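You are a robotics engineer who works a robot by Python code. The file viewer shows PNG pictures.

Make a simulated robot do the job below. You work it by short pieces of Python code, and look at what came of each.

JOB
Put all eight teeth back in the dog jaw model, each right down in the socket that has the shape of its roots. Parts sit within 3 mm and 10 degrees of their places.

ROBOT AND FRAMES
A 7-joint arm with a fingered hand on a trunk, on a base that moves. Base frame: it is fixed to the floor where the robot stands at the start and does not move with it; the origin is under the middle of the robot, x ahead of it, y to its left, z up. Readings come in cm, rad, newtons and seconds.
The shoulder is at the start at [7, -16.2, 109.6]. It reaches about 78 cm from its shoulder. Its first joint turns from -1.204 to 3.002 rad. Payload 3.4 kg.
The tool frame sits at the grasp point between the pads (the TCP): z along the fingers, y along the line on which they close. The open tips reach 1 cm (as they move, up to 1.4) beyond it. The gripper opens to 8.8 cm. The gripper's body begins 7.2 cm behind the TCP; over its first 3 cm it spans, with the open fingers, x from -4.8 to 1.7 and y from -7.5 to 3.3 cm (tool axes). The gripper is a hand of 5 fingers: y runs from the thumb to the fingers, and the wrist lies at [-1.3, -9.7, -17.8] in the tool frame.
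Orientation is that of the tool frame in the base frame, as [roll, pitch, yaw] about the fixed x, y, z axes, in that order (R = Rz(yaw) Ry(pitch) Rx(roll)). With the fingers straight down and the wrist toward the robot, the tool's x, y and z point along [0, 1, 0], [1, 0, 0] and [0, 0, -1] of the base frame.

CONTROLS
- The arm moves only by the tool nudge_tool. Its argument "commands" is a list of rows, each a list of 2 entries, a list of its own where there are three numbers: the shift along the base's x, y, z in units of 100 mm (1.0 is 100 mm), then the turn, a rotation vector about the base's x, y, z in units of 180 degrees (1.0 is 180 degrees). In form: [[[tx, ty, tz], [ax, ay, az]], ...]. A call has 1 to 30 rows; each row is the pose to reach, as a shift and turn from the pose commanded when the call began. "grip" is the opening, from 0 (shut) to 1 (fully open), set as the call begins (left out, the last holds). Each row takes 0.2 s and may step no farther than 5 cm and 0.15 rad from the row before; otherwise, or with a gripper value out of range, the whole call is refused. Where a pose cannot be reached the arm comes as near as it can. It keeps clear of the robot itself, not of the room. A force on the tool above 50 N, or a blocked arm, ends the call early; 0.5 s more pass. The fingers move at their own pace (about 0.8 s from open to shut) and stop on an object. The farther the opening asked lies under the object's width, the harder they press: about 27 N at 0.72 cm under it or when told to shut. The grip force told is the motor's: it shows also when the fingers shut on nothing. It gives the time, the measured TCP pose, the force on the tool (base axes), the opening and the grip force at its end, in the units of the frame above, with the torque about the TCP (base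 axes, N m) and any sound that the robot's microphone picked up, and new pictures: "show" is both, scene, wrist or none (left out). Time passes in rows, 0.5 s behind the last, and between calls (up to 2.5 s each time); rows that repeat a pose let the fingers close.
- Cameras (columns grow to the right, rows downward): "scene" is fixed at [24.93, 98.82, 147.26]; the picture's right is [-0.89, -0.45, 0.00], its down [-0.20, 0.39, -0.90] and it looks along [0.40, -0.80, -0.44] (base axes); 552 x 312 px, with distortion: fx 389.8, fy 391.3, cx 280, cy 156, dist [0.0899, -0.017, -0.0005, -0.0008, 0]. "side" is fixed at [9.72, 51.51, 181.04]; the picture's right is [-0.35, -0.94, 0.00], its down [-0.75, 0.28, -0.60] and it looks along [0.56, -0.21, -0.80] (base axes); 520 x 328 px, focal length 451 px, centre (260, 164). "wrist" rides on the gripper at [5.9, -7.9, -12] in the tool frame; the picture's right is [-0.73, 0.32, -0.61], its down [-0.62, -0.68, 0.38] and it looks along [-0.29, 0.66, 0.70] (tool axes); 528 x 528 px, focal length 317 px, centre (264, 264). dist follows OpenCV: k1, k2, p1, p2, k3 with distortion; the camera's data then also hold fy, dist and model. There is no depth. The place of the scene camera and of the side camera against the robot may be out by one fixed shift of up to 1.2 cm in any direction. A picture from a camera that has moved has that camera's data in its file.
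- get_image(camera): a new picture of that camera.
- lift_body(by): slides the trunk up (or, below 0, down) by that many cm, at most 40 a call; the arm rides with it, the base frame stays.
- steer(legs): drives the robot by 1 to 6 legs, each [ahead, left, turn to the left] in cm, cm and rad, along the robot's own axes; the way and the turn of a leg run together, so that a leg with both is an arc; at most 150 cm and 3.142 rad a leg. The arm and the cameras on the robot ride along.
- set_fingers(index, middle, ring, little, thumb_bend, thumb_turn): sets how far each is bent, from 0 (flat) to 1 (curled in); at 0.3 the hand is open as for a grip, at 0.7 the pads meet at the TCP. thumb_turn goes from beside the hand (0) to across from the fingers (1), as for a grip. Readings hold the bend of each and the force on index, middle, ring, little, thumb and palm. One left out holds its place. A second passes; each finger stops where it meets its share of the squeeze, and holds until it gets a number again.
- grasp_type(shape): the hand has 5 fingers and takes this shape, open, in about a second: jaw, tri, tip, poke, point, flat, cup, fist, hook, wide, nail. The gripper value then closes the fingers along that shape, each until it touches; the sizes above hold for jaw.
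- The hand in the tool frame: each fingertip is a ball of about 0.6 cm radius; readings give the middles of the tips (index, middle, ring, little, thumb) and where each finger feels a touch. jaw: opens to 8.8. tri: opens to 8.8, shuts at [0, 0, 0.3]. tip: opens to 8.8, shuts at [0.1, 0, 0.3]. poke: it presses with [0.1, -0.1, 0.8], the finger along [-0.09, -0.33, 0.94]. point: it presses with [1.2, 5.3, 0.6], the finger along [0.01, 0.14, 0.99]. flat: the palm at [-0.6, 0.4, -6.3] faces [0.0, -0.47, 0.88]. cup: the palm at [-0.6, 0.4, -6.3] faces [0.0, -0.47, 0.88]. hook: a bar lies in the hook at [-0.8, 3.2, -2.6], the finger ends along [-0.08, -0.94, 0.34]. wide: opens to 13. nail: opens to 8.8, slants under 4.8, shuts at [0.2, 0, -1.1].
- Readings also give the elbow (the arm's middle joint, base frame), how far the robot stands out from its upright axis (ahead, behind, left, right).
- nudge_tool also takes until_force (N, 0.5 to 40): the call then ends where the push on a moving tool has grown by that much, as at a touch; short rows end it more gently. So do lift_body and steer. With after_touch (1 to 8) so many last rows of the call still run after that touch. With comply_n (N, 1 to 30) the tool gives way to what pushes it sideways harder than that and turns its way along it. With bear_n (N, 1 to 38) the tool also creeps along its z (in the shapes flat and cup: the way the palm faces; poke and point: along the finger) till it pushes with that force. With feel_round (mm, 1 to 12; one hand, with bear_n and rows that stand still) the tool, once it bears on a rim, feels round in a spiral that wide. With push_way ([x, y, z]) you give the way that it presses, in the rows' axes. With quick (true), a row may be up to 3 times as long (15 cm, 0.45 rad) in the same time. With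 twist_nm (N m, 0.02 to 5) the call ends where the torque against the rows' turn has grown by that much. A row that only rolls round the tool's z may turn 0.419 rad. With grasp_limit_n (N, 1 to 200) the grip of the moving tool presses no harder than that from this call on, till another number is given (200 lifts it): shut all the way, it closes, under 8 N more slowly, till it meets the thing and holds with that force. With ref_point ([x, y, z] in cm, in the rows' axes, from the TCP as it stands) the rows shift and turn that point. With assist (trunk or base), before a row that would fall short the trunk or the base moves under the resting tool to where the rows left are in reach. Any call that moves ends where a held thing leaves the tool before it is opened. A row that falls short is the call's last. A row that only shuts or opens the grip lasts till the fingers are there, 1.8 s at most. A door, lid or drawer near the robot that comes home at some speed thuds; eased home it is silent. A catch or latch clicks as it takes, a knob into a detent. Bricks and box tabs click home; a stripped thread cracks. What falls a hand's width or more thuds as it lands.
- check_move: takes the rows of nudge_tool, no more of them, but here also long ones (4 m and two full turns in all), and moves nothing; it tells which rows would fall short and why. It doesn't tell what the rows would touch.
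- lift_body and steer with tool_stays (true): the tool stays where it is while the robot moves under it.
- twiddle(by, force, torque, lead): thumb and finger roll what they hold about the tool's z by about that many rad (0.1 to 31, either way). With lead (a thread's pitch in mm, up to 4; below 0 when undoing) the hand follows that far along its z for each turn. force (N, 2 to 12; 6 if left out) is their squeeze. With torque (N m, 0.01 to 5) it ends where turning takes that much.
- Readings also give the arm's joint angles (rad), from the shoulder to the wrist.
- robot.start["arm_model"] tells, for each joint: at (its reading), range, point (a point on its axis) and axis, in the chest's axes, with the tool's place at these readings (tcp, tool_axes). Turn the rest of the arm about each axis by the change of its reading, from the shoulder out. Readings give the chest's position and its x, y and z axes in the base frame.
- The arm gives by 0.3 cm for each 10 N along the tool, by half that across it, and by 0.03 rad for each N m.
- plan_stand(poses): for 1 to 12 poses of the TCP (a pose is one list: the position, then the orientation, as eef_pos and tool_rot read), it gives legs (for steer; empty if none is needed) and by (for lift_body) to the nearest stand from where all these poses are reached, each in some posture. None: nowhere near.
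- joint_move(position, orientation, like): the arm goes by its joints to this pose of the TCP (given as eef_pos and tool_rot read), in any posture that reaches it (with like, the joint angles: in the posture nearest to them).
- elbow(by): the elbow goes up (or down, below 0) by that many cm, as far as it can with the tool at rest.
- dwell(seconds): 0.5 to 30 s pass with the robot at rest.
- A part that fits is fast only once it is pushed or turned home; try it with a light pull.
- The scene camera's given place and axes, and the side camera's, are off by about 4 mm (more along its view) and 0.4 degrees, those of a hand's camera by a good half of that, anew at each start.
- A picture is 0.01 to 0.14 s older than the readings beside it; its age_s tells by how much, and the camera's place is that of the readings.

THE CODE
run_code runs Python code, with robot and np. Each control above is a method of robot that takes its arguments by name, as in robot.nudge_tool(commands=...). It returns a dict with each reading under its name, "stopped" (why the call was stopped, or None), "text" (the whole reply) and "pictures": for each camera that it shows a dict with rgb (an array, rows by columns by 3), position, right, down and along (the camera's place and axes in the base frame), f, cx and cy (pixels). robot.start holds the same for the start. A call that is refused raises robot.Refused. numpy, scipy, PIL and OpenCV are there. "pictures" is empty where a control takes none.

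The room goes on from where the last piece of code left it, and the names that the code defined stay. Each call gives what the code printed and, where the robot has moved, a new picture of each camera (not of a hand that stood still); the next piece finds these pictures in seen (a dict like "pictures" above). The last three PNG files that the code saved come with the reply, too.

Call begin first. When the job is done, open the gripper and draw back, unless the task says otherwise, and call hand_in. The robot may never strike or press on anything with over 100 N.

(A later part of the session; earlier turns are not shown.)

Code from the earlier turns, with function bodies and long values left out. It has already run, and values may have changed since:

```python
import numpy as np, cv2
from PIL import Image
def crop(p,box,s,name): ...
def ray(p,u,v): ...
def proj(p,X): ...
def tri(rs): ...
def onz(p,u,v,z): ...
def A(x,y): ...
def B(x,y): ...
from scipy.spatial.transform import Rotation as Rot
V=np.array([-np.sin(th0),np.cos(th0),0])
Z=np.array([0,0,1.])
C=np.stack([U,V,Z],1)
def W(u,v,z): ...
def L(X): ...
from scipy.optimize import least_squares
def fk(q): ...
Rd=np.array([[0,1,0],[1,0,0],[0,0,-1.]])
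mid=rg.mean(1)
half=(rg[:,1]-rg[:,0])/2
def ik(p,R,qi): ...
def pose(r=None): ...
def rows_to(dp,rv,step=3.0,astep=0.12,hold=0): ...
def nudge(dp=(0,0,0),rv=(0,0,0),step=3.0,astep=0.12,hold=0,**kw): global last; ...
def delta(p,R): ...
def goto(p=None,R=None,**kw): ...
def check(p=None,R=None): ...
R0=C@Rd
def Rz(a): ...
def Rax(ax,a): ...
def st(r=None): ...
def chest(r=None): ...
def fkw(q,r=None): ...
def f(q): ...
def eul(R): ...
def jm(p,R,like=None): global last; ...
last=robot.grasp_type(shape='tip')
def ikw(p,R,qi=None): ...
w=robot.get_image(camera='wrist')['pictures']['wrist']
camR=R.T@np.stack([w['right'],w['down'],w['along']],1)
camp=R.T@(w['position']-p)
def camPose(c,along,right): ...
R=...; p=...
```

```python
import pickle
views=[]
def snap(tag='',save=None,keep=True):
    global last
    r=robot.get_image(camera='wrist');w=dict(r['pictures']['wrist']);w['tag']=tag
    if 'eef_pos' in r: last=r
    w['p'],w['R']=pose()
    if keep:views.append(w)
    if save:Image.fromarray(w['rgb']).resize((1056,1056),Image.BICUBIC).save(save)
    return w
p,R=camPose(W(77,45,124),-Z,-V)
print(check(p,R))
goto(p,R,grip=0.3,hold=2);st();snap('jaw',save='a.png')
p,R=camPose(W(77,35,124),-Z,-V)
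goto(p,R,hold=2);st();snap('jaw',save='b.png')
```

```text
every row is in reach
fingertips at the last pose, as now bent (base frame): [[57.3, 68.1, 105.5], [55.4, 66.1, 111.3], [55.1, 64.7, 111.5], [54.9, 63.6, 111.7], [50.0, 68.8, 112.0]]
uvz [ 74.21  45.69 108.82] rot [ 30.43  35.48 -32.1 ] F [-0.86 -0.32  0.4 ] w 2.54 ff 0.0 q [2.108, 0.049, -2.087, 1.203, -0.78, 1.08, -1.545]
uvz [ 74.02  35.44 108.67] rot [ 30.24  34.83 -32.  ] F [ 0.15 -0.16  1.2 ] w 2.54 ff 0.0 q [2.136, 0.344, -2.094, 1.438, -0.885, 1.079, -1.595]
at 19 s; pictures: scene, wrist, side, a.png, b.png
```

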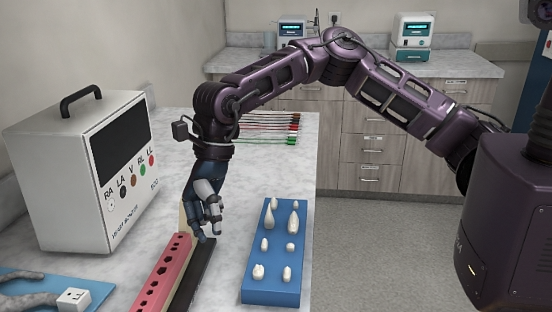

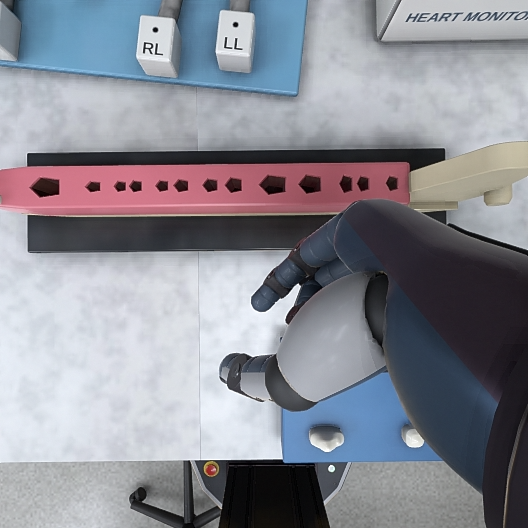

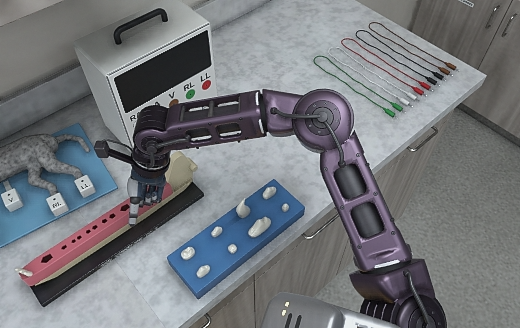

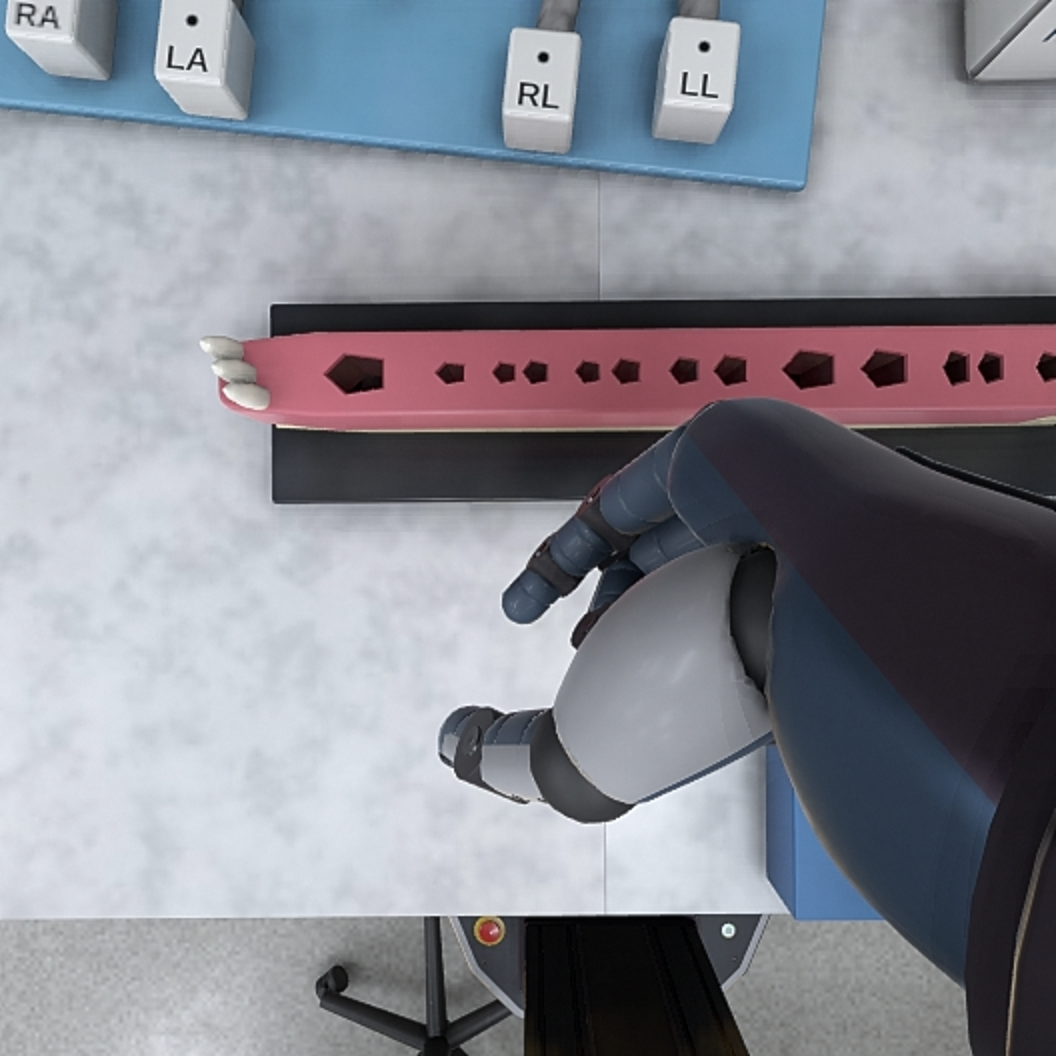

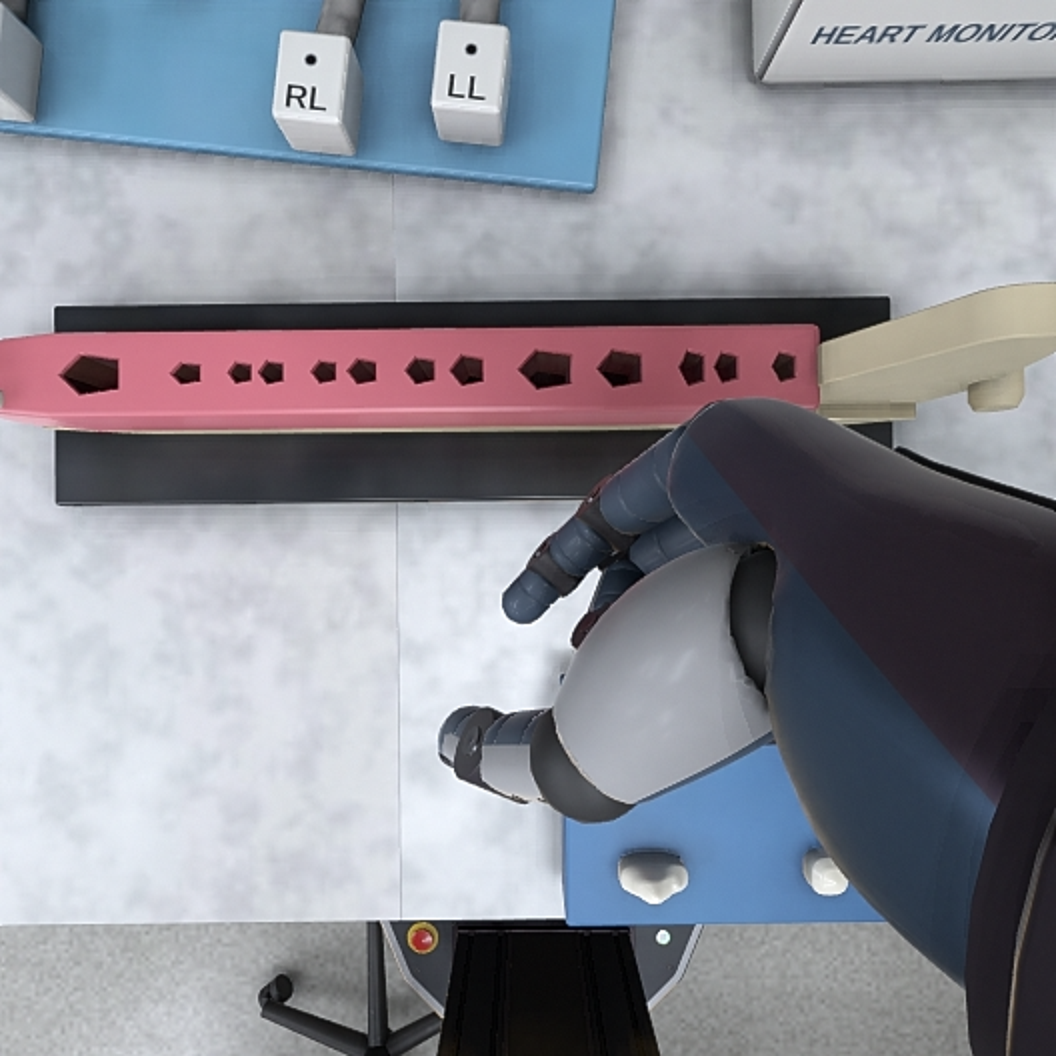

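```python
p,R=camPose(W(77,27,125),-Z,-V)
goto(p,R,hold=2);st();snap('jaw')
p,R=camPose(W(62,24,126),-Z,-V)
print(check(p,R))
goto(p,R,hold=2);st();snap('tray',save='a.png')
p,R=camPose(W(58,16,124),-Z,-V)
print(check(p,R))
goto(p,R,hold=2);st();snap('tray',save='b.png')
p,R=camPose(W(58,7,124),-Z,-V)
print(check(p,R))
goto(p,R,hold=2);st();snap('tray',save='c.png')
```

```text
uvz [ 74.15  27.76 109.84] rot [ 30.63  35.68 -32.17] F [-0.72 -0.8   0.8 ] w 2.54 ff 0.1 q [2.169, 0.529, -2.121, 1.468, -0.878, 1.155, -1.735]
every row is in reach
fingertips at the last pose, as now bent (base frame): [[48.3, 43.4, 109.2], [48.8, 41.0, 113.4], [48.5, 39.6, 113.6], [48.4, 38.4, 113.8], [45.3, 43.7, 111.7]]
uvz [ 59.08  24.58 110.61] rot [ 30.48  35.06 -32.3 ] F [ 0.6  -0.11 -0.4 ] w 2.54 ff 0.0 q [2.505, 0.855, -2.208, 2.159, -0.969, 1.08, -1.403]
every row is in reach
fingertips at the last pose, as now bent (base frame): [[47.3, 34.6, 107.3], [47.9, 32.1, 111.5], [47.6, 30.7, 111.7], [47.5, 29.6, 111.9], [44.4, 34.8, 109.8]]
uvz [ 55.24  16.6  108.7 ] rot [ 30.26  35.28 -31.77] F [-0.17 -0.47  1.  ] w 2.54 ff 0.0 q [2.55, 1.222, -2.222, 2.285, -1.077, 1.297, -1.501]
would fall short: row 3 (row 3: joint 3, 6 at its end (1 is at the shoulder); short by 2.9 cm and 0.0 rad; another posture of the arm reaches the last pose; with assist the robot looks for a place from which the rows are in reach)
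fingertips at the last pose, as now bent (base frame): [[50.3, 26.1, 107.3], [50.8, 23.6, 111.5], [50.5, 22.2, 111.7], [50.5, 21.1, 111.9], [47.4, 26.4, 109.9]]
uvz [ 55.25  10.67 108.73] rot [ 30.71  35.36 -31.91] F [ 0.02 -0.22 -0.1 ] w 2.54 ff 0.1 q [2.859, 1.346, -2.553, 2.19, -1.068, 1.403, -1.721]
at 25 s; pictures: scene, wrist, side, a.png, b.png, c.png
```

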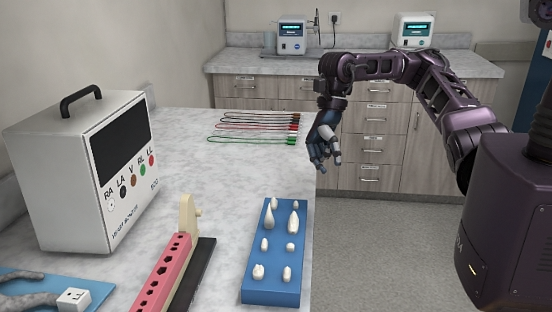

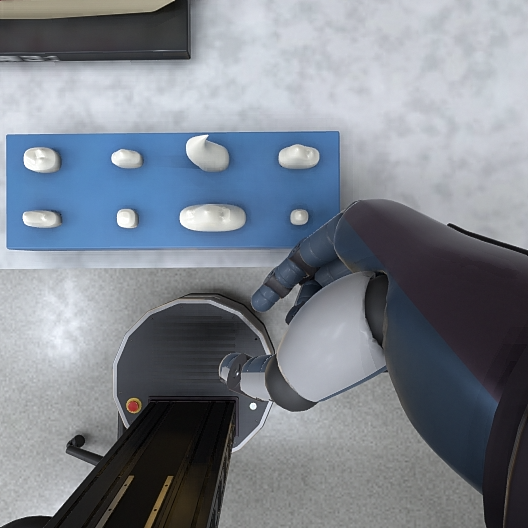

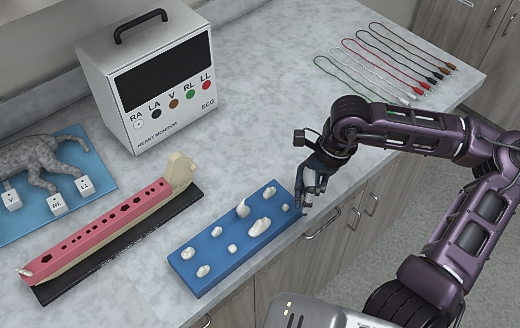

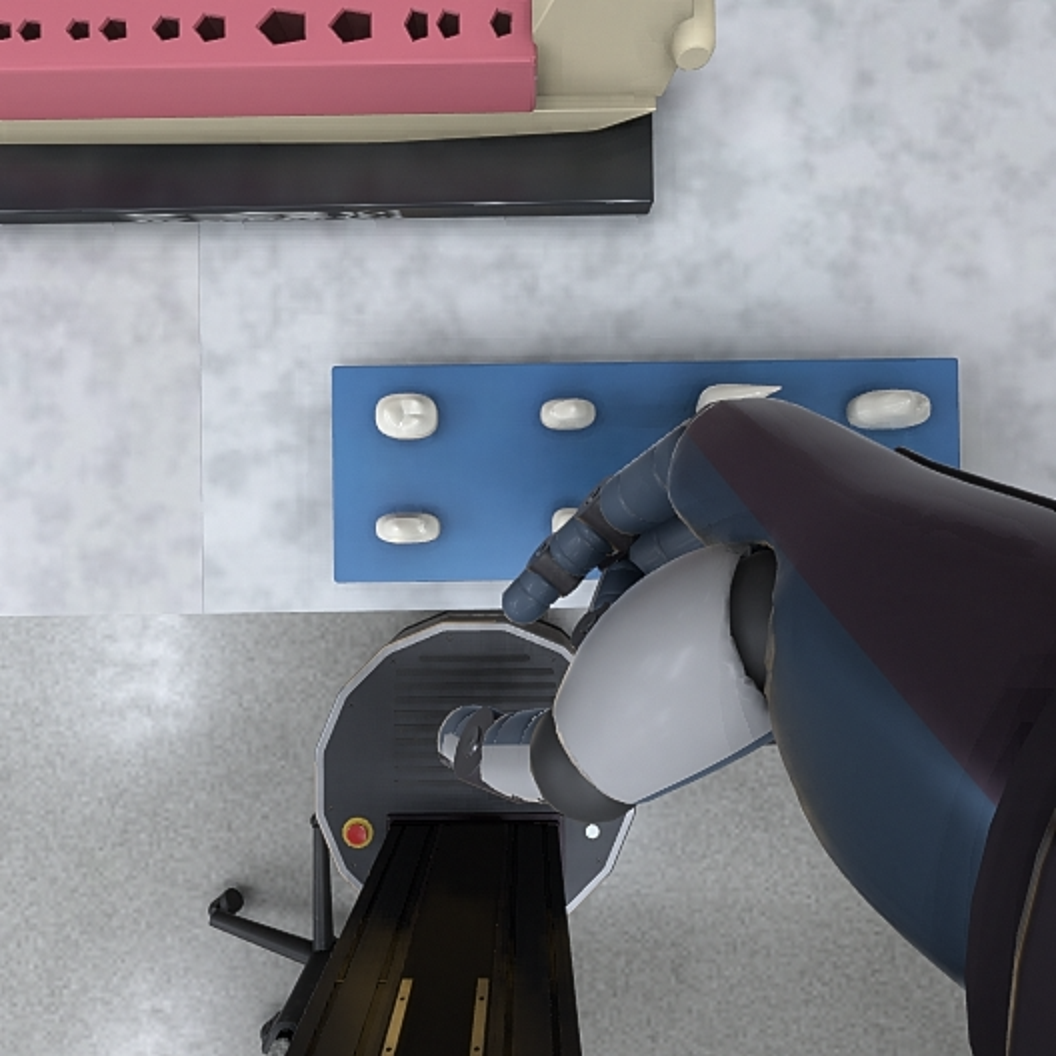

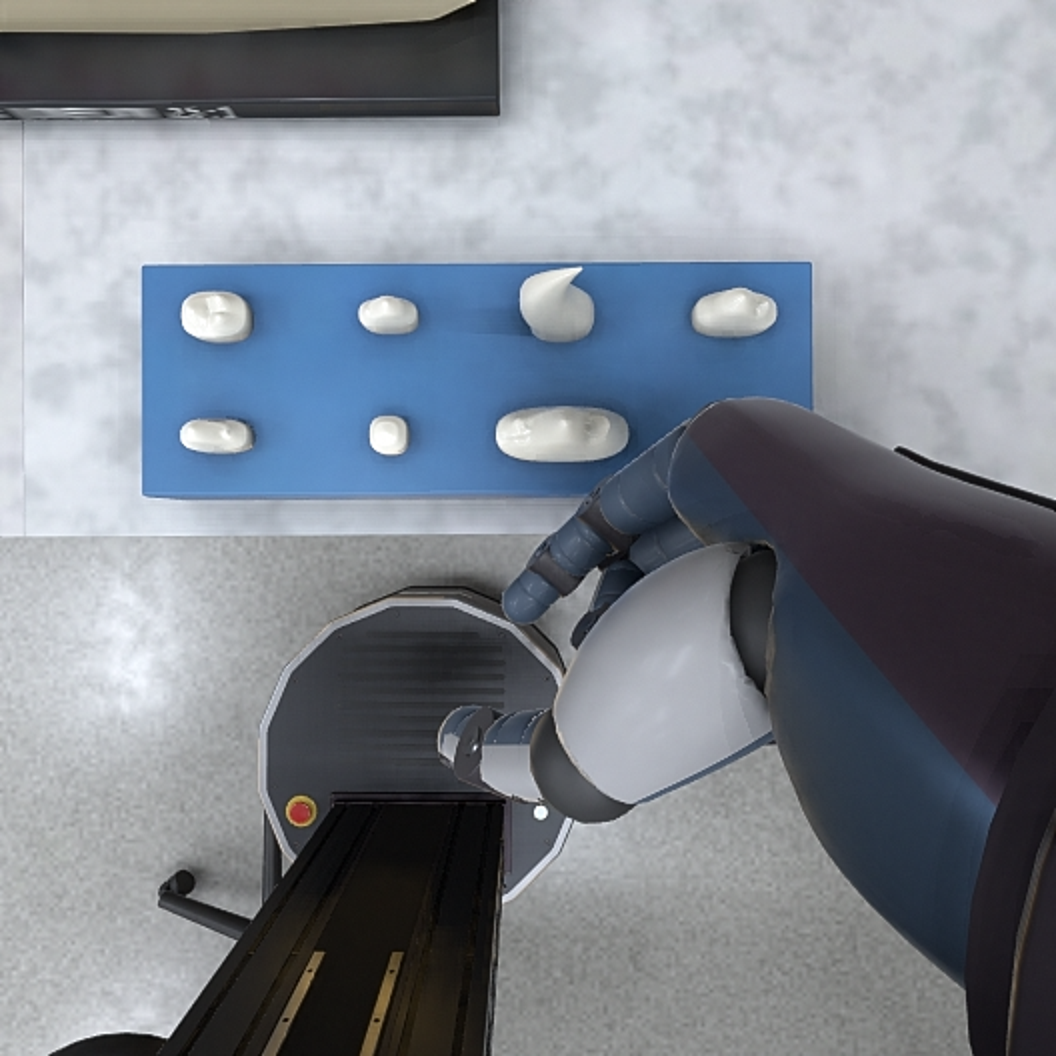

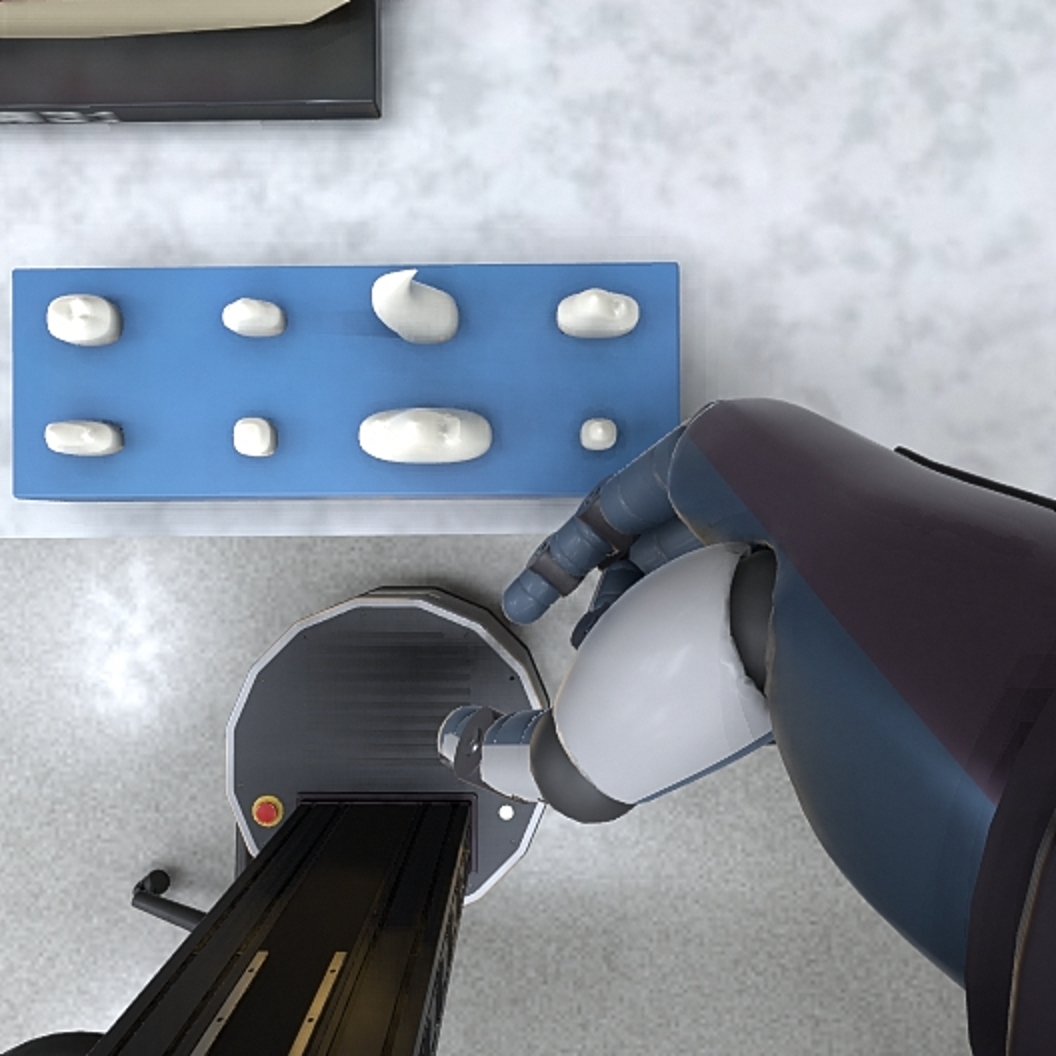

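```python
p,R=camPose(W(58,18,124),-Z,-V)
goto(p,R,hold=0);st()
for tgt in [W(60,30,107)]:
    print(check(tgt,R0))
goto(W(60,30,108),R0,hold=2);st();snap('tray',save='a.png')
```

```text
uvz [ 55.1   18.44 108.8 ] rot [ 30.57  35.31 -31.8 ] F [ 0.33 -0.55 -0.2 ] w 2.54 ff 0.1 q [2.552, 1.157, -2.239, 2.313, -1.07, 1.223, -1.449]
every row is in reach
fingertips at the last pose, as now bent (base frame): [[47.7, 49.5, 106.6], [45.9, 48.0, 110.9], [46.1, 46.6, 111.5], [46.3, 45.7, 112.1], [44.0, 48.1, 106.6]]
uvz [ 59.88  30.04 108.01] rot [-0.17 -0.26 -0.27] F [0.71 0.48 0.7 ] w 2.54 ff 0.1 q [2.525, 0.419, -2.093, 2.398, -1.667, 1.107, -1.215]
at 28 s; pictures: scene, wrist, side, a.png
```

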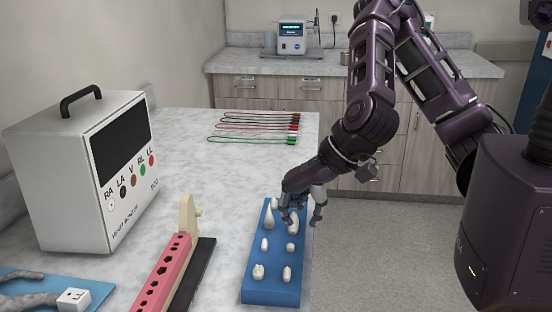

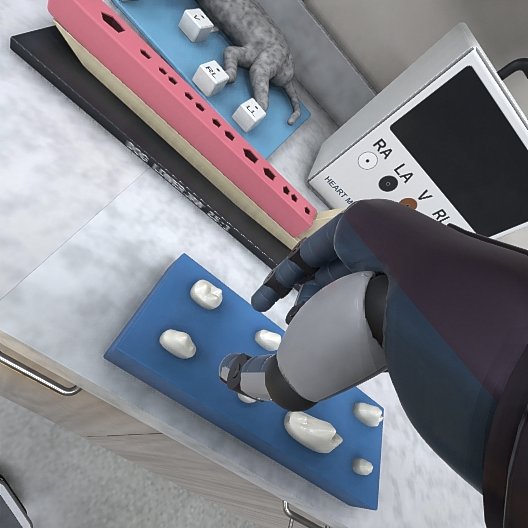

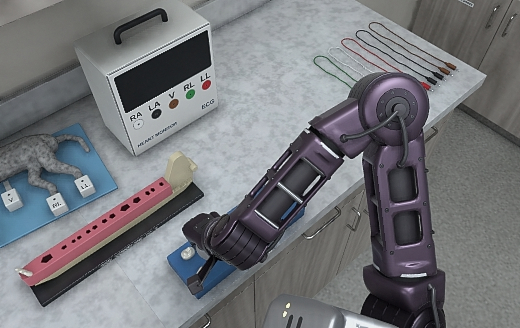

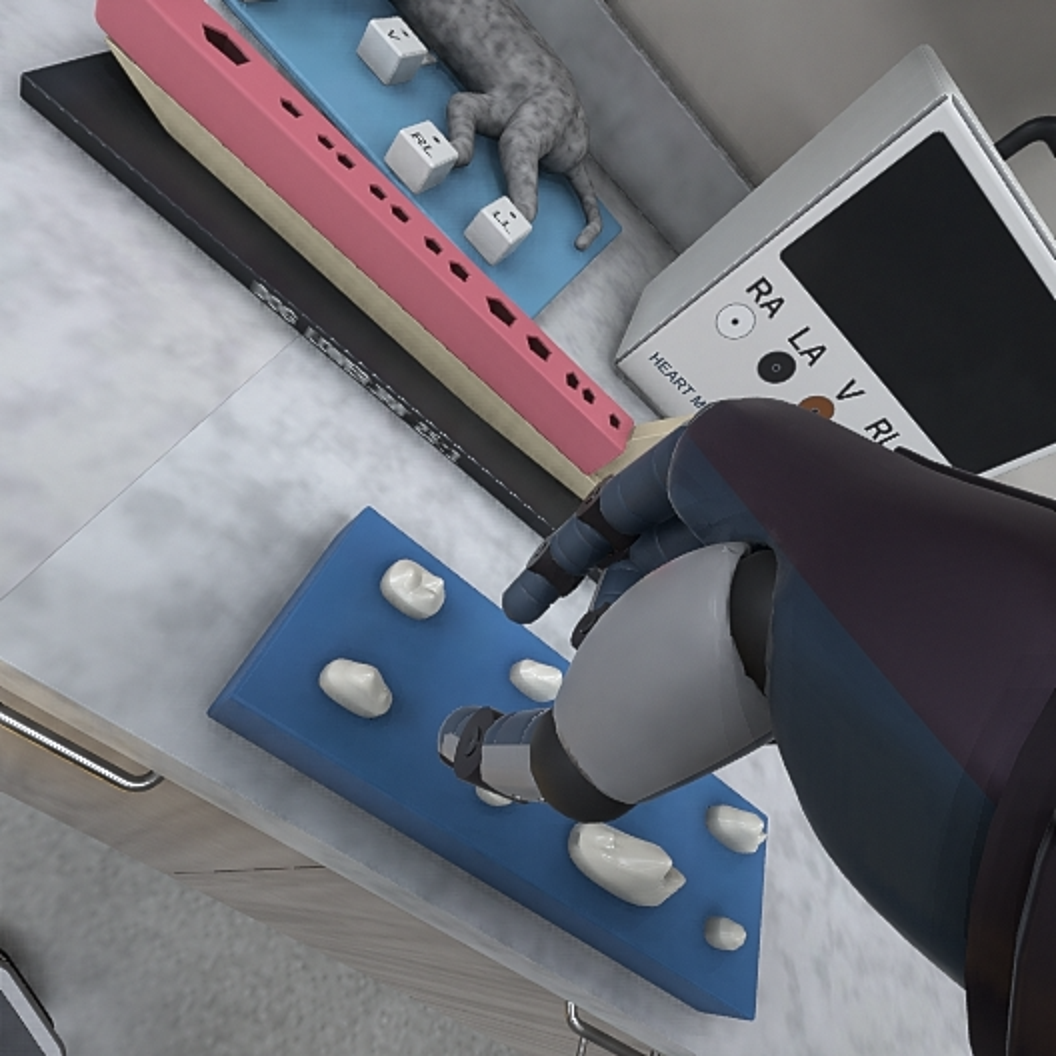

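```python
import time
def ikall(p,R,n=10,seed=0):
    rng=np.random.default_rng(seed);out=[]
    for k in range(n):
        q,e=ik(p,R,mid+half*rng.uniform(-.8,.8,7))
        if e<0.1 and not any(np.abs(q-o).max()<0.15 for o in out):out.append(q)
    return sorted(out,key=lambda q:-np.min(half-np.abs(q-mid)))
t=time.time()
for h in [125,140]:
  for (u,v,z) in [(62.3,30,97),(67.6,7,97),(83.4,38,101)]:
    for yaw in [0,np.pi/2,np.pi,-np.pi/2]:
        o=ikall(np.array([u-22.3,v-32.6,z-h]),Rz(yaw)@Rd,n=6)
        print(h,(u,v),round(yaw,1),[(q.round(1).tolist(),round(float(np.min(half-np.abs(q-mid))),2)) for q in o[:2]])
print(time.time()-t)
```

```text
125 (62.3, 30) 0 [([1.8, 0.3, -2.3, 2.3, 0.7, -1.3, 2.3], 0.14)]
125 (62.3, 30) 1.6 [([1.3, 0.8, -1.6, 2.0, -1.6, 0.8, 2.7], 0.32)]
125 (62.3, 30) 3.1 [([1.8, 0.2, -2.3, 1.5, -0.6, 1.3, 0.8], 0.1)]
125 (62.3, 30) -1.6 []
125 (67.6, 7) 0 [([1.1, 1.3, -1.5, 2.2, 0.7, -1.0, 1.1], 0.36), ([-1.0, 2.2, 0.3, 2.2, 0.5, -0.7, 1.8], 0.19)]
125 (67.6, 7) 1.6 [([1.4, 1.1, -1.8, 1.5, -0.9, 1.1, 1.7], 0.33), ([-1.1, 2.3, 0.4, 1.5, -0.2, 0.8, 1.2], 0.05)]
125 (67.6, 7) 3.1 [([1.8, -0.2, 2.5, 1.2, 0.5, 1.4, -0.5], 0.01), ([1.8, -0.2, 2.5, 1.2, -2.6, -1.4, 2.6], 0.0)]
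125 (67.6, 7) -1.6 []
125 (83.4, 38) 0 [([1.6, 0.1, -1.9, 1.3, 1.1, -1.1, 1.4], 0.35)]
125 (83.4, 38) 1.6 [([1.5, -0.0, -1.7, 0.4, -0.8, 1.2, 1.8], 0.21), ([1.6, -0.4, 2.2, 0.4, -1.5, -1.4, -1.7], 0.04)]
125 (83.4, 38) 3.1 []
125 (83.4, 38) -1.6 []
140 (62.3, 30) 0 [([1.0, 0.5, -1.9, 2.0, 0.2, -1.4, 1.8], 0.02)]
140 (62.3, 30) 1.6 [([0.8, 0.7, -1.4, 1.7, -1.7, 0.8, 2.4], 0.61)]
140 (62.3, 30) 3.1 [([1.3, 0.1, -2.2, 1.1, -0.9, 1.3, 0.7], 0.12)]
140 (62.3, 30) -1.6 []
140 (67.6, 7) 0 [([0.5, 1.1, -1.1, 1.8, 0.4, -0.8, 1.1], 0.6), ([1.4, -0.3, 2.4, 1.8, -0.4, -1.1, -2.2], 0.11)]
140 (67.6, 7) 1.6 [([1.0, 0.9, -1.6, 1.2, -0.9, 1.0, 1.4], 0.45), ([1.5, 0.1, 2.5, 1.2, -1.7, -1.3, -2.9], 0.05)]
140 (67.6, 7) 3.1 [([1.3, -0.1, 2.4, 0.8, 0.7, 1.4, -0.4], 0.0), ([1.4, 0.4, -2.5, 0.8, -0.7, 1.4, 0.1], 0.0)]
140 (67.6, 7) -1.6 [([1.5, 0.5, -2.4, 1.5, 1.2, -1.3, 2.8], 0.09), ([0.4, -0.4, 0.5, 1.5, -1.1, -1.4, 1.1], 0.0)]
140 (83.4, 38) 0 [([1.1, 0.0, -1.6, 1.0, 0.6, -1.0, 1.2], 0.42), ([1.3, 0.0, -1.9, 1.0, -2.3, 0.9, -1.7], 0.42)]
140 (83.4, 38) 1.6 []
140 (83.4, 38) 3.1 []
140 (83.4, 38) -1.6 []
22.88638472557068
at 28 s; pictures: none, as the robot has not moved
```

```python
for i,(u,v,z,yaw) in enumerate([(70,36,107,0),(78,40,106,0.35),(80,32,106,0),(80,34,106,-0.35),(80,26,108,0)]):
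    R=Rz(yaw)@R0
    c=check(W(u,v,z),R)
    if not c.startswith('every'): print(c);continue
    goto(W(u,v,z),R,hold=2);st();snap('jaw',save='abcde'[i]+'.png' if i in(0,2) else None)
```

```text
uvz [ 70.13  36.   107.02] rot [-0.23  0.15 -0.22] F [0.03 0.09 0.4 ] w 2.54 ff 0.1 q [2.32, 0.218, -2.114, 1.929, -1.662, 1.052, -1.435]
uvz [ 77.81  39.82 105.82] rot [ 0.13  0.23 20.01] F [-0.75  0.28 -0.3 ] w 2.54 ff 0.1 q [2.086, 0.19, -2.028, 1.541, -1.62, 0.888, -2.054]
uvz [ 80.17  32.07 106.06] rot [0.23 0.21 0.13] F [ 0.04  0.41 -0.6 ] w 2.54 ff 0.0 q [2.128, 0.286, -2.11, 1.571, -1.669, 1.004, -1.808]
uvz [ 79.99  33.95 105.9 ] rot [ -0.07  -0.08 -19.98] F [-0.28 -0.75  0.2 ] w 2.54 ff 0.0 q [2.131, 0.115, -2.128, 1.459, -1.616, 1.21, -1.48]
uvz [ 80.13  26.07 108.06] rot [ 0.   -0.09  0.07] F [-0.2  -0.25  0.7 ] w 2.54 ff 0.0 q [2.173, 0.452, -2.108, 1.642, -1.665, 1.018, -1.916]
at 35 s; pictures: scene, wrist, side, a.png, c.png
```

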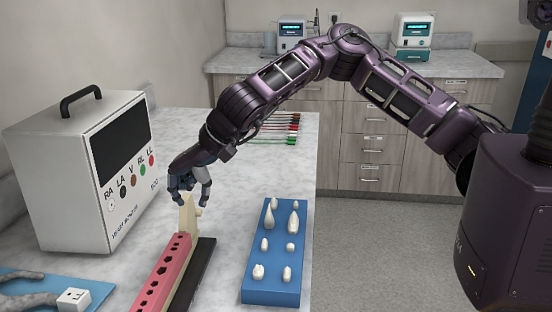

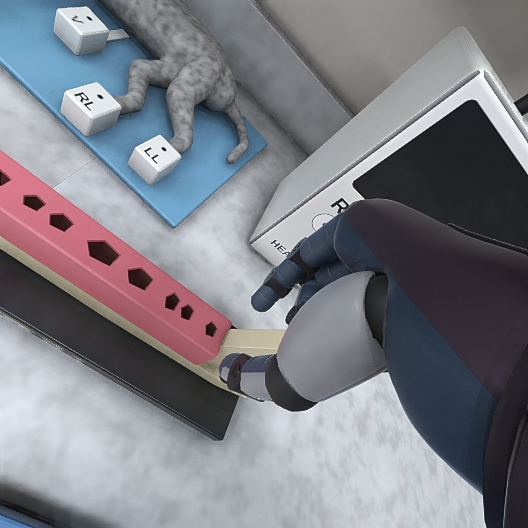

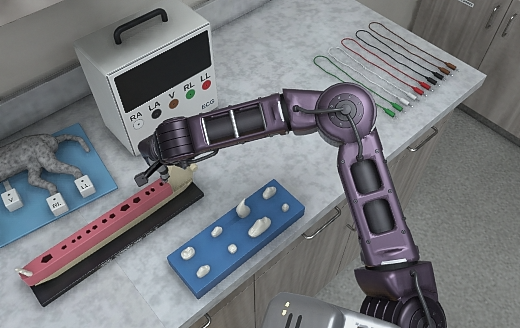

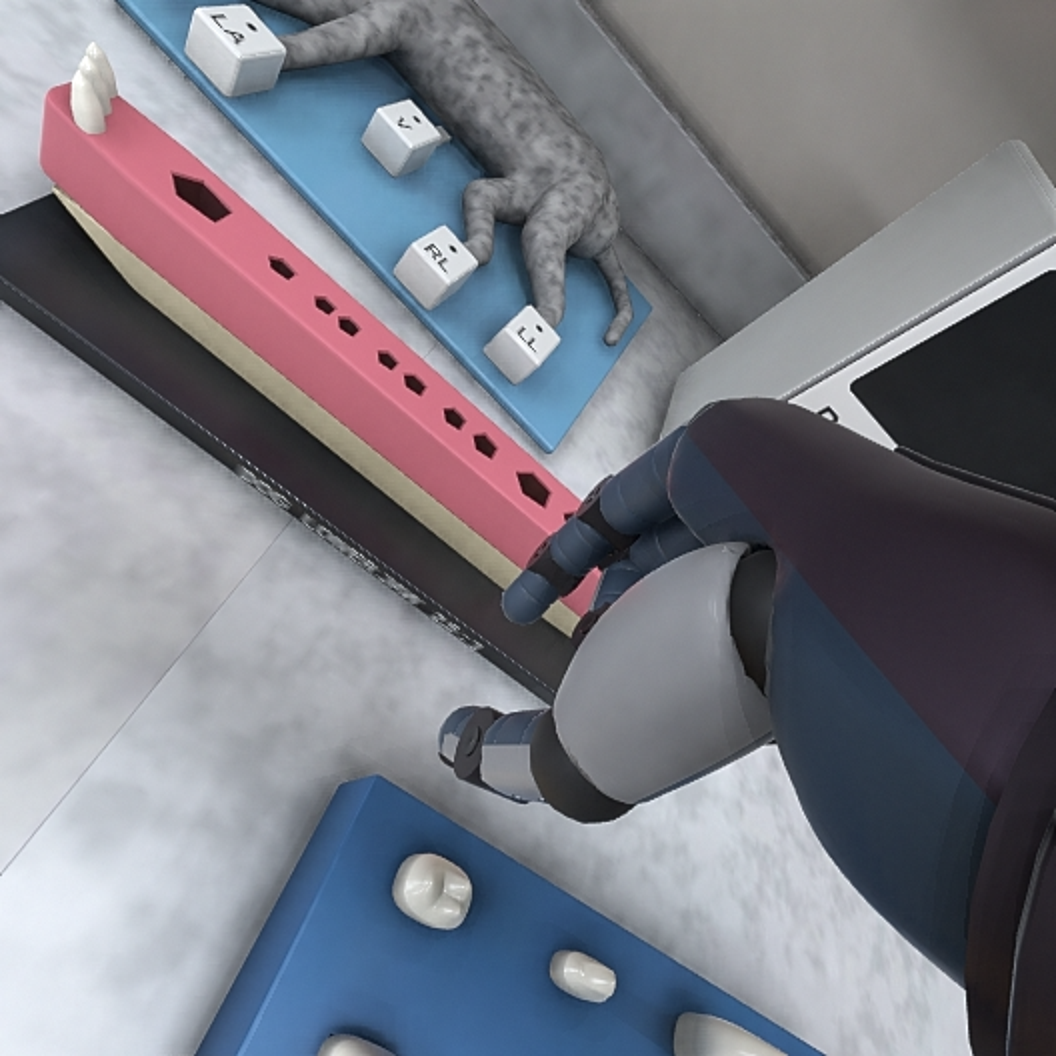

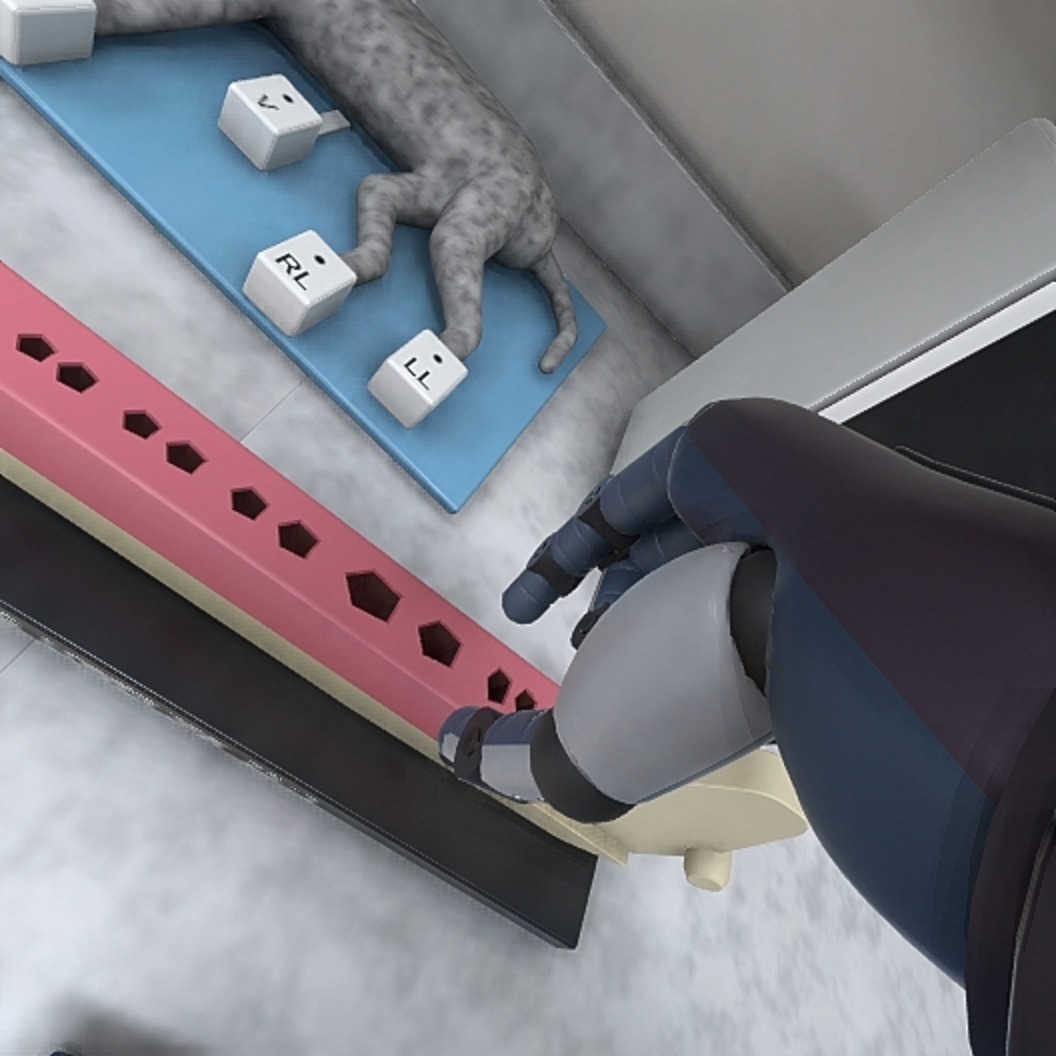

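```python
def blobs(w,s=4):
    im=cv2.resize(w['rgb'],None,fx=s,fy=s,interpolation=cv2.INTER_CUBIC).astype(float)
    r,g,b=im[...,0],im[...,1],im[...,2]
    pink=(r>120)&(r-g>50)&(b>=g-5)
    if pink.sum()<100:return []
    lvl=np.median(r[pink]);m=(r<(lvl+50)/2).astype(np.uint8)
    cs,_=cv2.findContours(m,cv2.RETR_LIST,cv2.CHAIN_APPROX_NONE);out=[]
    for c in cs:
        a=cv2.contourArea(c)/s/s
        if a<12 or a>2500:continue
        x,y,ww,hh=cv2.boundingRect(c)
        if x<12 or y<12 or x+ww>im.shape[1]-12 or y+hh>im.shape[0]-12:continue
        mm=np.zeros((hh+24,ww+24),np.uint8);cv2.drawContours(mm,[c-[x-12,y-12]],-1,1,-1)
        ring=(cv2.dilate(mm,np.ones((13,13)))-cv2.dilate(mm,np.ones((9,9))))>0
        if pink[y-12:y+hh+12,x-12:x+ww+12][ring].mean()<0.8:continue
        out.append((c[:,0]+0.5)/s-0.5)
    return out
def back(cam,px,z):
    px=np.atleast_2d(px);d=((px[:,0]-cam['cx'])/cam['f'])[:,None]*cam['right']+((px[:,1]-cam['cy'])/cam['f'])[:,None]*cam['down']+cam['along']
    return cam['position']+d*((z-cam['position'][2])/d[:,2])[:,None]
def cent(P):
    x,y=P[:,0],P[:,1];x0,y0=x.mean(),y.mean();x=x-x0;y=y-y0;x1,y1=np.roll(x,-1),np.roll(y,-1);c=x*y1-x1*y;A=c.sum()/2
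    return np.array([((x+x1)*c).sum()/6/A+x0,((y+y1)*c).sum()/6/A+y0]),abs(A)
for i,w in enumerate(views):
    w['blobs']=blobs(w);cs=sorted([tuple(L(np.r_[cent(back(w,b,99.45))[0],0])[:2].round(2)) for b in w['blobs']],key=lambda t:-t[1])
    print(i,' '.join('%.2f,%.2f'%c for c in cs))
    # implied hand-eye
    print('    he',w['R'].T@(w['position']-w['p']),np.degrees(Rot.from_matrix(w['R'].T@np.stack([w['right'],w['down'],w['along']],1)@camR.T).as_rotvec()))
```

```text
0 83.05,51.76 83.09,48.14 83.11,46.08 83.12,44.87 83.14,42.85 83.16,41.37 83.19,39.14 83.19,37.34 83.22,34.30 83.25,31.42 83.27,28.66 83.30,27.35
    he [  5.81  -7.74 -12.  ] [ 0.17 -0.01  0.06]
1 82.89,51.66 82.94,48.02 82.97,45.97 82.98,44.77 83.01,42.75 83.02,41.27 83.05,39.05 83.07,37.25 83.10,34.21 83.13,31.35 83.15,28.62 83.18,27.32 83.20,25.09
    he [  5.79  -7.74 -11.97] [0.23 0.17 0.02]
2 83.12,46.09 83.13,44.88 83.16,42.85 83.17,41.37 83.21,39.16 83.22,37.33 83.26,34.29 83.30,31.42 83.32,28.68 83.34,27.37 83.36,25.15
    he [  5.97  -7.72 -12.  ] [ 0.05  0.02 -0.13]
3 82.95,44.79 82.97,42.76 82.98,41.29 83.01,39.08 83.02,37.25 83.04,34.21 83.08,31.34 83.10,28.64 83.11,27.31 83.15,25.11
    he [  5.91  -7.9  -12.07] [0.1  0.1  0.04]
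4 
    he [  5.78  -7.83 -12.12] [0.05 0.09 0.01]
5 
    he [  5.96  -7.81 -12.06] [ 0.11 -0.05 -0.12]
6 82.32,51.39 82.37,47.81 82.39,45.77 82.42,44.58 82.44,42.58 82.45,41.14 82.49,38.96 82.50,37.16 82.56,34.15 82.60,31.33 82.61,28.64 82.64,27.33 82.65,25.13
    he [  5.78  -7.82 -11.86] [ 0.05  0.02 -0.01]
7 82.63,51.65 82.67,48.03 82.70,45.99 82.71,44.79 82.74,42.78 82.75,41.31 82.80,39.11 82.79,37.30 82.83,34.28
    he [  5.79  -7.89 -11.98] [ 0.04  0.15 -0.02]
8 82.63,51.56 82.67,47.95 82.70,45.92 82.71,44.74 82.75,42.74 82.76,41.28 82.78,39.07 82.78,37.28 82.86,28.68 82.89,27.38 82.90,25.17
    he [  5.92  -7.89 -11.96] [-0.04  0.06 -0.06]
9 82.74,45.86 82.76,44.67 82.78,42.67 82.78,41.22 82.82,39.02 82.83,37.22 82.85,34.22 82.89,31.39 82.90,28.66
    he [  5.8   -7.93 -11.93] [ 0.02  0.04 -0.02]
10 82.98,42.86 82.99,41.40 83.03,39.21 83.04,37.41 83.07,34.42 83.10,31.56 83.11,28.85 83.12,27.55
    he [  5.97  -7.8  -11.99] [0.08 0.02 0.04]
11 82.88,38.88 82.88,37.07 82.90,34.07 82.94,31.23 82.95,28.53 82.96,27.22 82.98,25.00
    he [  5.92  -7.99 -11.92] [ 0.07 -0.1   0.17]
at 35 s; pictures: none, as the robot has not moved
```

```python
sv0=np.array([51.7,48.05,46.0,44.8,42.8,41.3,39.1,37.28,34.25,31.38,28.65,27.33,25.12])
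names=['C','P1','P2a','P2b','P3a','P3b','P4a','P4b','M1a','M1b','M2a','M2b','M3']
def CR(w):return Rot.from_matrix(np.stack([w['right'],w['down'],w['along']],1)).as_matrix()
camp=np.array([5.87,-7.85,-12.0]);camR=Rot.from_matrix(np.array([w['R'].T@CR(w) for w in views])).mean().as_matrix()
def corr(w,x,src='cam'):
    if src=='cam':Rc,pc=CR(w),np.array(w['position'])
    else:Rc,pc=w['R']@camR,w['p']+w['R']@camp
    R2=Rc@Rot.from_rotvec(x[3:6]).as_matrix()
    return dict(position=pc+Rc@x[:3],right=R2[:,0],down=R2[:,1],along=R2[:,2],f=w['f']*(1+x[6]),cx=w['cx']-.5,cy=w['cy']-.5)
obs=[]
for i,w in enumerate(views):
    for b in w['blobs']:
        c=L(np.r_[cent(back(w,b,99.45))[0],0]);k=int(np.argmin(abs(sv0-c[1])))
        if abs(c[0]-83)<1.5:obs.append((i,k,b))
def resid(x,src):
    cams=[corr(w,x,src) for w in views];z=x[7];out=[]
    for i,k,b in obs:
        c=L(np.r_[cent(back(cams[i],b,z))[0],0])[:2]
        out+=list(c-[x[8]+x[9]*(x[10+k]-38),x[10+k]])
    return np.r_[np.array(out)/0.03,x[:3]/0.25,x[3:6]/0.005,x[6]/0.003]
for src in('cam','tool'):
    s=least_squares(resid,np.r_[np.zeros(7),99.45,83,0,sv0],args=(src,),x_scale='jac')
    x=s.x;rr=s.fun[:-7].reshape(-1,2)*0.03
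    print(src,'rms',rr.std(0).round(3).tolist(),'t',x[:3],'r',np.degrees(x[3:6]),'f',round(x[6],4),'z',x[7],'u',x[8],'slope',round(x[9],4),x[10:])
    ii=np.array([o[0] for o in obs]);print([(int(i),rr[ii==i].mean(0).round(2).tolist()) for i in np.unique(ii)])
    print('sig',np.sqrt(np.diag(np.linalg.inv(s.jac.T@s.jac)))[:11].round(3).tolist())
    if src=='cam':xcal=x.copy()
```

```text
cam rms [0.052, 0.045] t [ 0.26 -0.    0.22] r [ 0.18 -0.07  0.08] f -0.0052 z 99.27666325231228 u 83.22163184665145 slope -0.009 [51.55 47.88 45.83 44.62 42.58 41.1  38.86 37.03 33.98 31.09 28.35 27.03 24.79]
[(0, [0.02, -0.02]), (1, [-0.09, -0.06]), (2, [0.08, 0.07]), (3, [-0.01, 0.01]), (6, [-0.01, -0.02]), (7, [0.06, 0.03]), (8, [0.01, 0.03]), (9, [-0.05, -0.02]), (10, [0.04, 0.05]), (11, [-0.02, -0.07])]
sig [0.022, 0.022, 0.044, 0.001, 0.001, 0.0, 0.002, 0.017, 0.016, 0.001, 0.022]
tool rms [0.051, 0.044] t [ 0.2   0.01 -0.07] r [ 0.23 -0.2   0.14] f 0.0067 z 99.25177350382612 u 83.20763544465518 slope -0.0078 [51.71 48.03 45.98 44.76 42.71 41.23 38.99 37.15 34.1  31.21 28.46 27.13 24.9 ]
[(0, [0.07, 0.02]), (1, [-0.02, -0.05]), (2, [-0.04, 0.05]), (3, [-0.04, -0.03]), (6, [0.01, 0.04]), (7, [0.03, 0.02]), (8, [-0.06, -0.07]), (9, [-0.01, 0.04]), (10, [-0.04, -0.01]), (11, [0.12, -0.03])]
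sig [0.022, 0.022, 0.044, 0.001, 0.001, 0.0, 0.002, 0.017, 0.016, 0.001, 0.022]
at 35 s; pictures: none, as the robot has not moved
```

```python
def fused(w):
    Rc=Rot.from_matrix(np.array([CR(w),w['R']@camR])).mean().as_matrix()
    return Rc,(np.array(w['position'])+w['p']+w['R']@camp)/2
def corr(w,x=None,d=np.zeros(6)):
    x=xcal if x is None else x
    Rc,pc=fused(w)
    R2=Rc@Rot.from_rotvec(x[3:6]+d[3:]).as_matrix()
    return dict(position=pc+Rc@(x[:3]+d[:3]),right=R2[:,0],down=R2[:,1],along=R2[:,2],f=w['f']*(1+x[6]),cx=w['cx']-.5,cy=w['cy']-.5,rgb=w['rgb'])
obs2=[(i,k,b[::6]) for i,k,b in obs]
nv=len(views)
def resid(x):
    D=x[23:].reshape(nv,6);cams=[corr(w,x,D[i]) for i,w in enumerate(views)];z=x[7];out=[]
    for i,k,b in obs2:
        c=L(np.r_[cent(back(cams[i],b,z))[0],0])[:2]
        out+=list(c-[x[8]+x[9]*(x[10+k]-38),x[10+k]])
    return np.r_[np.array(out)/0.012,x[:3]/0.2,x[3:6]/0.004,x[6]/0.001,(D[:,:3]/0.04).ravel(),(D[:,3:]/0.001).ravel()]
s=least_squares(resid,np.r_[xcal[:23],np.zeros(nv*6)],x_scale='jac');x=s.x
print('rms',(s.fun[:2*len(obs)]*0.012).std().round(4),'t',x[:3],'r',np.degrees(x[3:6]),'f',round(x[6],4),'z',x[7],'u',x[8],'slope',round(x[9],4),x[10:23])
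print('sig',np.sqrt(np.diag(np.linalg.inv(s.jac.T@s.jac)))[:11].round(3).tolist())
xcal=x.copy();Dv=x[23:].reshape(nv,6);zj=x[7]
SK={n:np.array([x[8]+x[9]*(x[10+k]-38),x[10+k],zj]) for k,n in enumerate(names)}
# outlines
for k,n in enumerate(names):
    o=[]
    for i,kk,b in obs:
        if kk==k and i in(0,1,2,8,9,11):
            P=back(corr(views[i],x,Dv[i]),b,zj)@C-SK[n];o.append([P[:,1].max(),P[:,1].min(),P[:,0].max(),P[:,0].min()])
    print(n,SK[n],np.mean(o,0))
def rect(cam,z,u0,u1,v0,v1,res=0.025):
    uu,vv=np.meshgrid(np.arange(u1,u0,-res),np.arange(v1,v0,-res),indexing='ij')
    X=np.stack([uu,vv,uu*0+z],-1).reshape(-1,3)@C.T;px=proj(cam,X).astype(np.float32).reshape(*uu.shape,2)
    return cv2.remap(cam['rgb'],px[...,0],px[...,1],cv2.INTER_CUBIC)
Image.fromarray(np.vstack([rect(corr(views[i],x,Dv[i]),96.2,58,72,2,34) for i in(4,5)])).save('a.png')
```

```text
rms 0.0068 t [ 0.19 -0.03  0.1 ] r [ 0.16 -0.12  0.13] f -0.0 z 99.23564956494762 u 83.2367149678067 slope -0.0081 [51.67 48.   45.92 44.71 42.67 41.19 38.95 37.12 34.06 31.17 28.42 27.1  24.87]
sig [0.069, 0.058, 0.067, 0.001, 0.001, 0.001, 0.001, 0.07, 0.061, 0.001, 0.074]
C [83.13 51.67 99.24] [ 1.22 -1.    0.72 -0.75]
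P1 [83.16 48.   99.24] [ 0.58 -0.49  0.37 -0.39]
P2a [83.17 45.92 99.24] [ 0.46 -0.38  0.36 -0.38]
P2b [83.18 44.71 99.24] [ 0.51 -0.42  0.41 -0.42]
P3a [83.2  42.67 99.24] [ 0.5  -0.41  0.41 -0.41]
P3b [83.21 41.19 99.24] [ 0.6  -0.49  0.47 -0.46]
P4a [83.23 38.95 99.24] [ 0.59 -0.51  0.49 -0.48]
P4b [83.24 37.12 99.24] [ 0.68 -0.57  0.56 -0.57]
M1a [83.27 34.06 99.24] [ 1.11 -0.91  0.73 -0.75]
M1b [83.29 31.17 99.24] [ 0.95 -0.79  0.71 -0.71]
M2a [83.31 28.42 99.24] [ 0.53 -0.46  0.64 -0.67]
M2b [83.33 27.1  99.24] [ 0.51 -0.44  0.57 -0.58]
M3 [83.34 24.87 99.24] [ 0.48 -0.44  0.55 -0.56]
at 35 s; pictures: a.png
```

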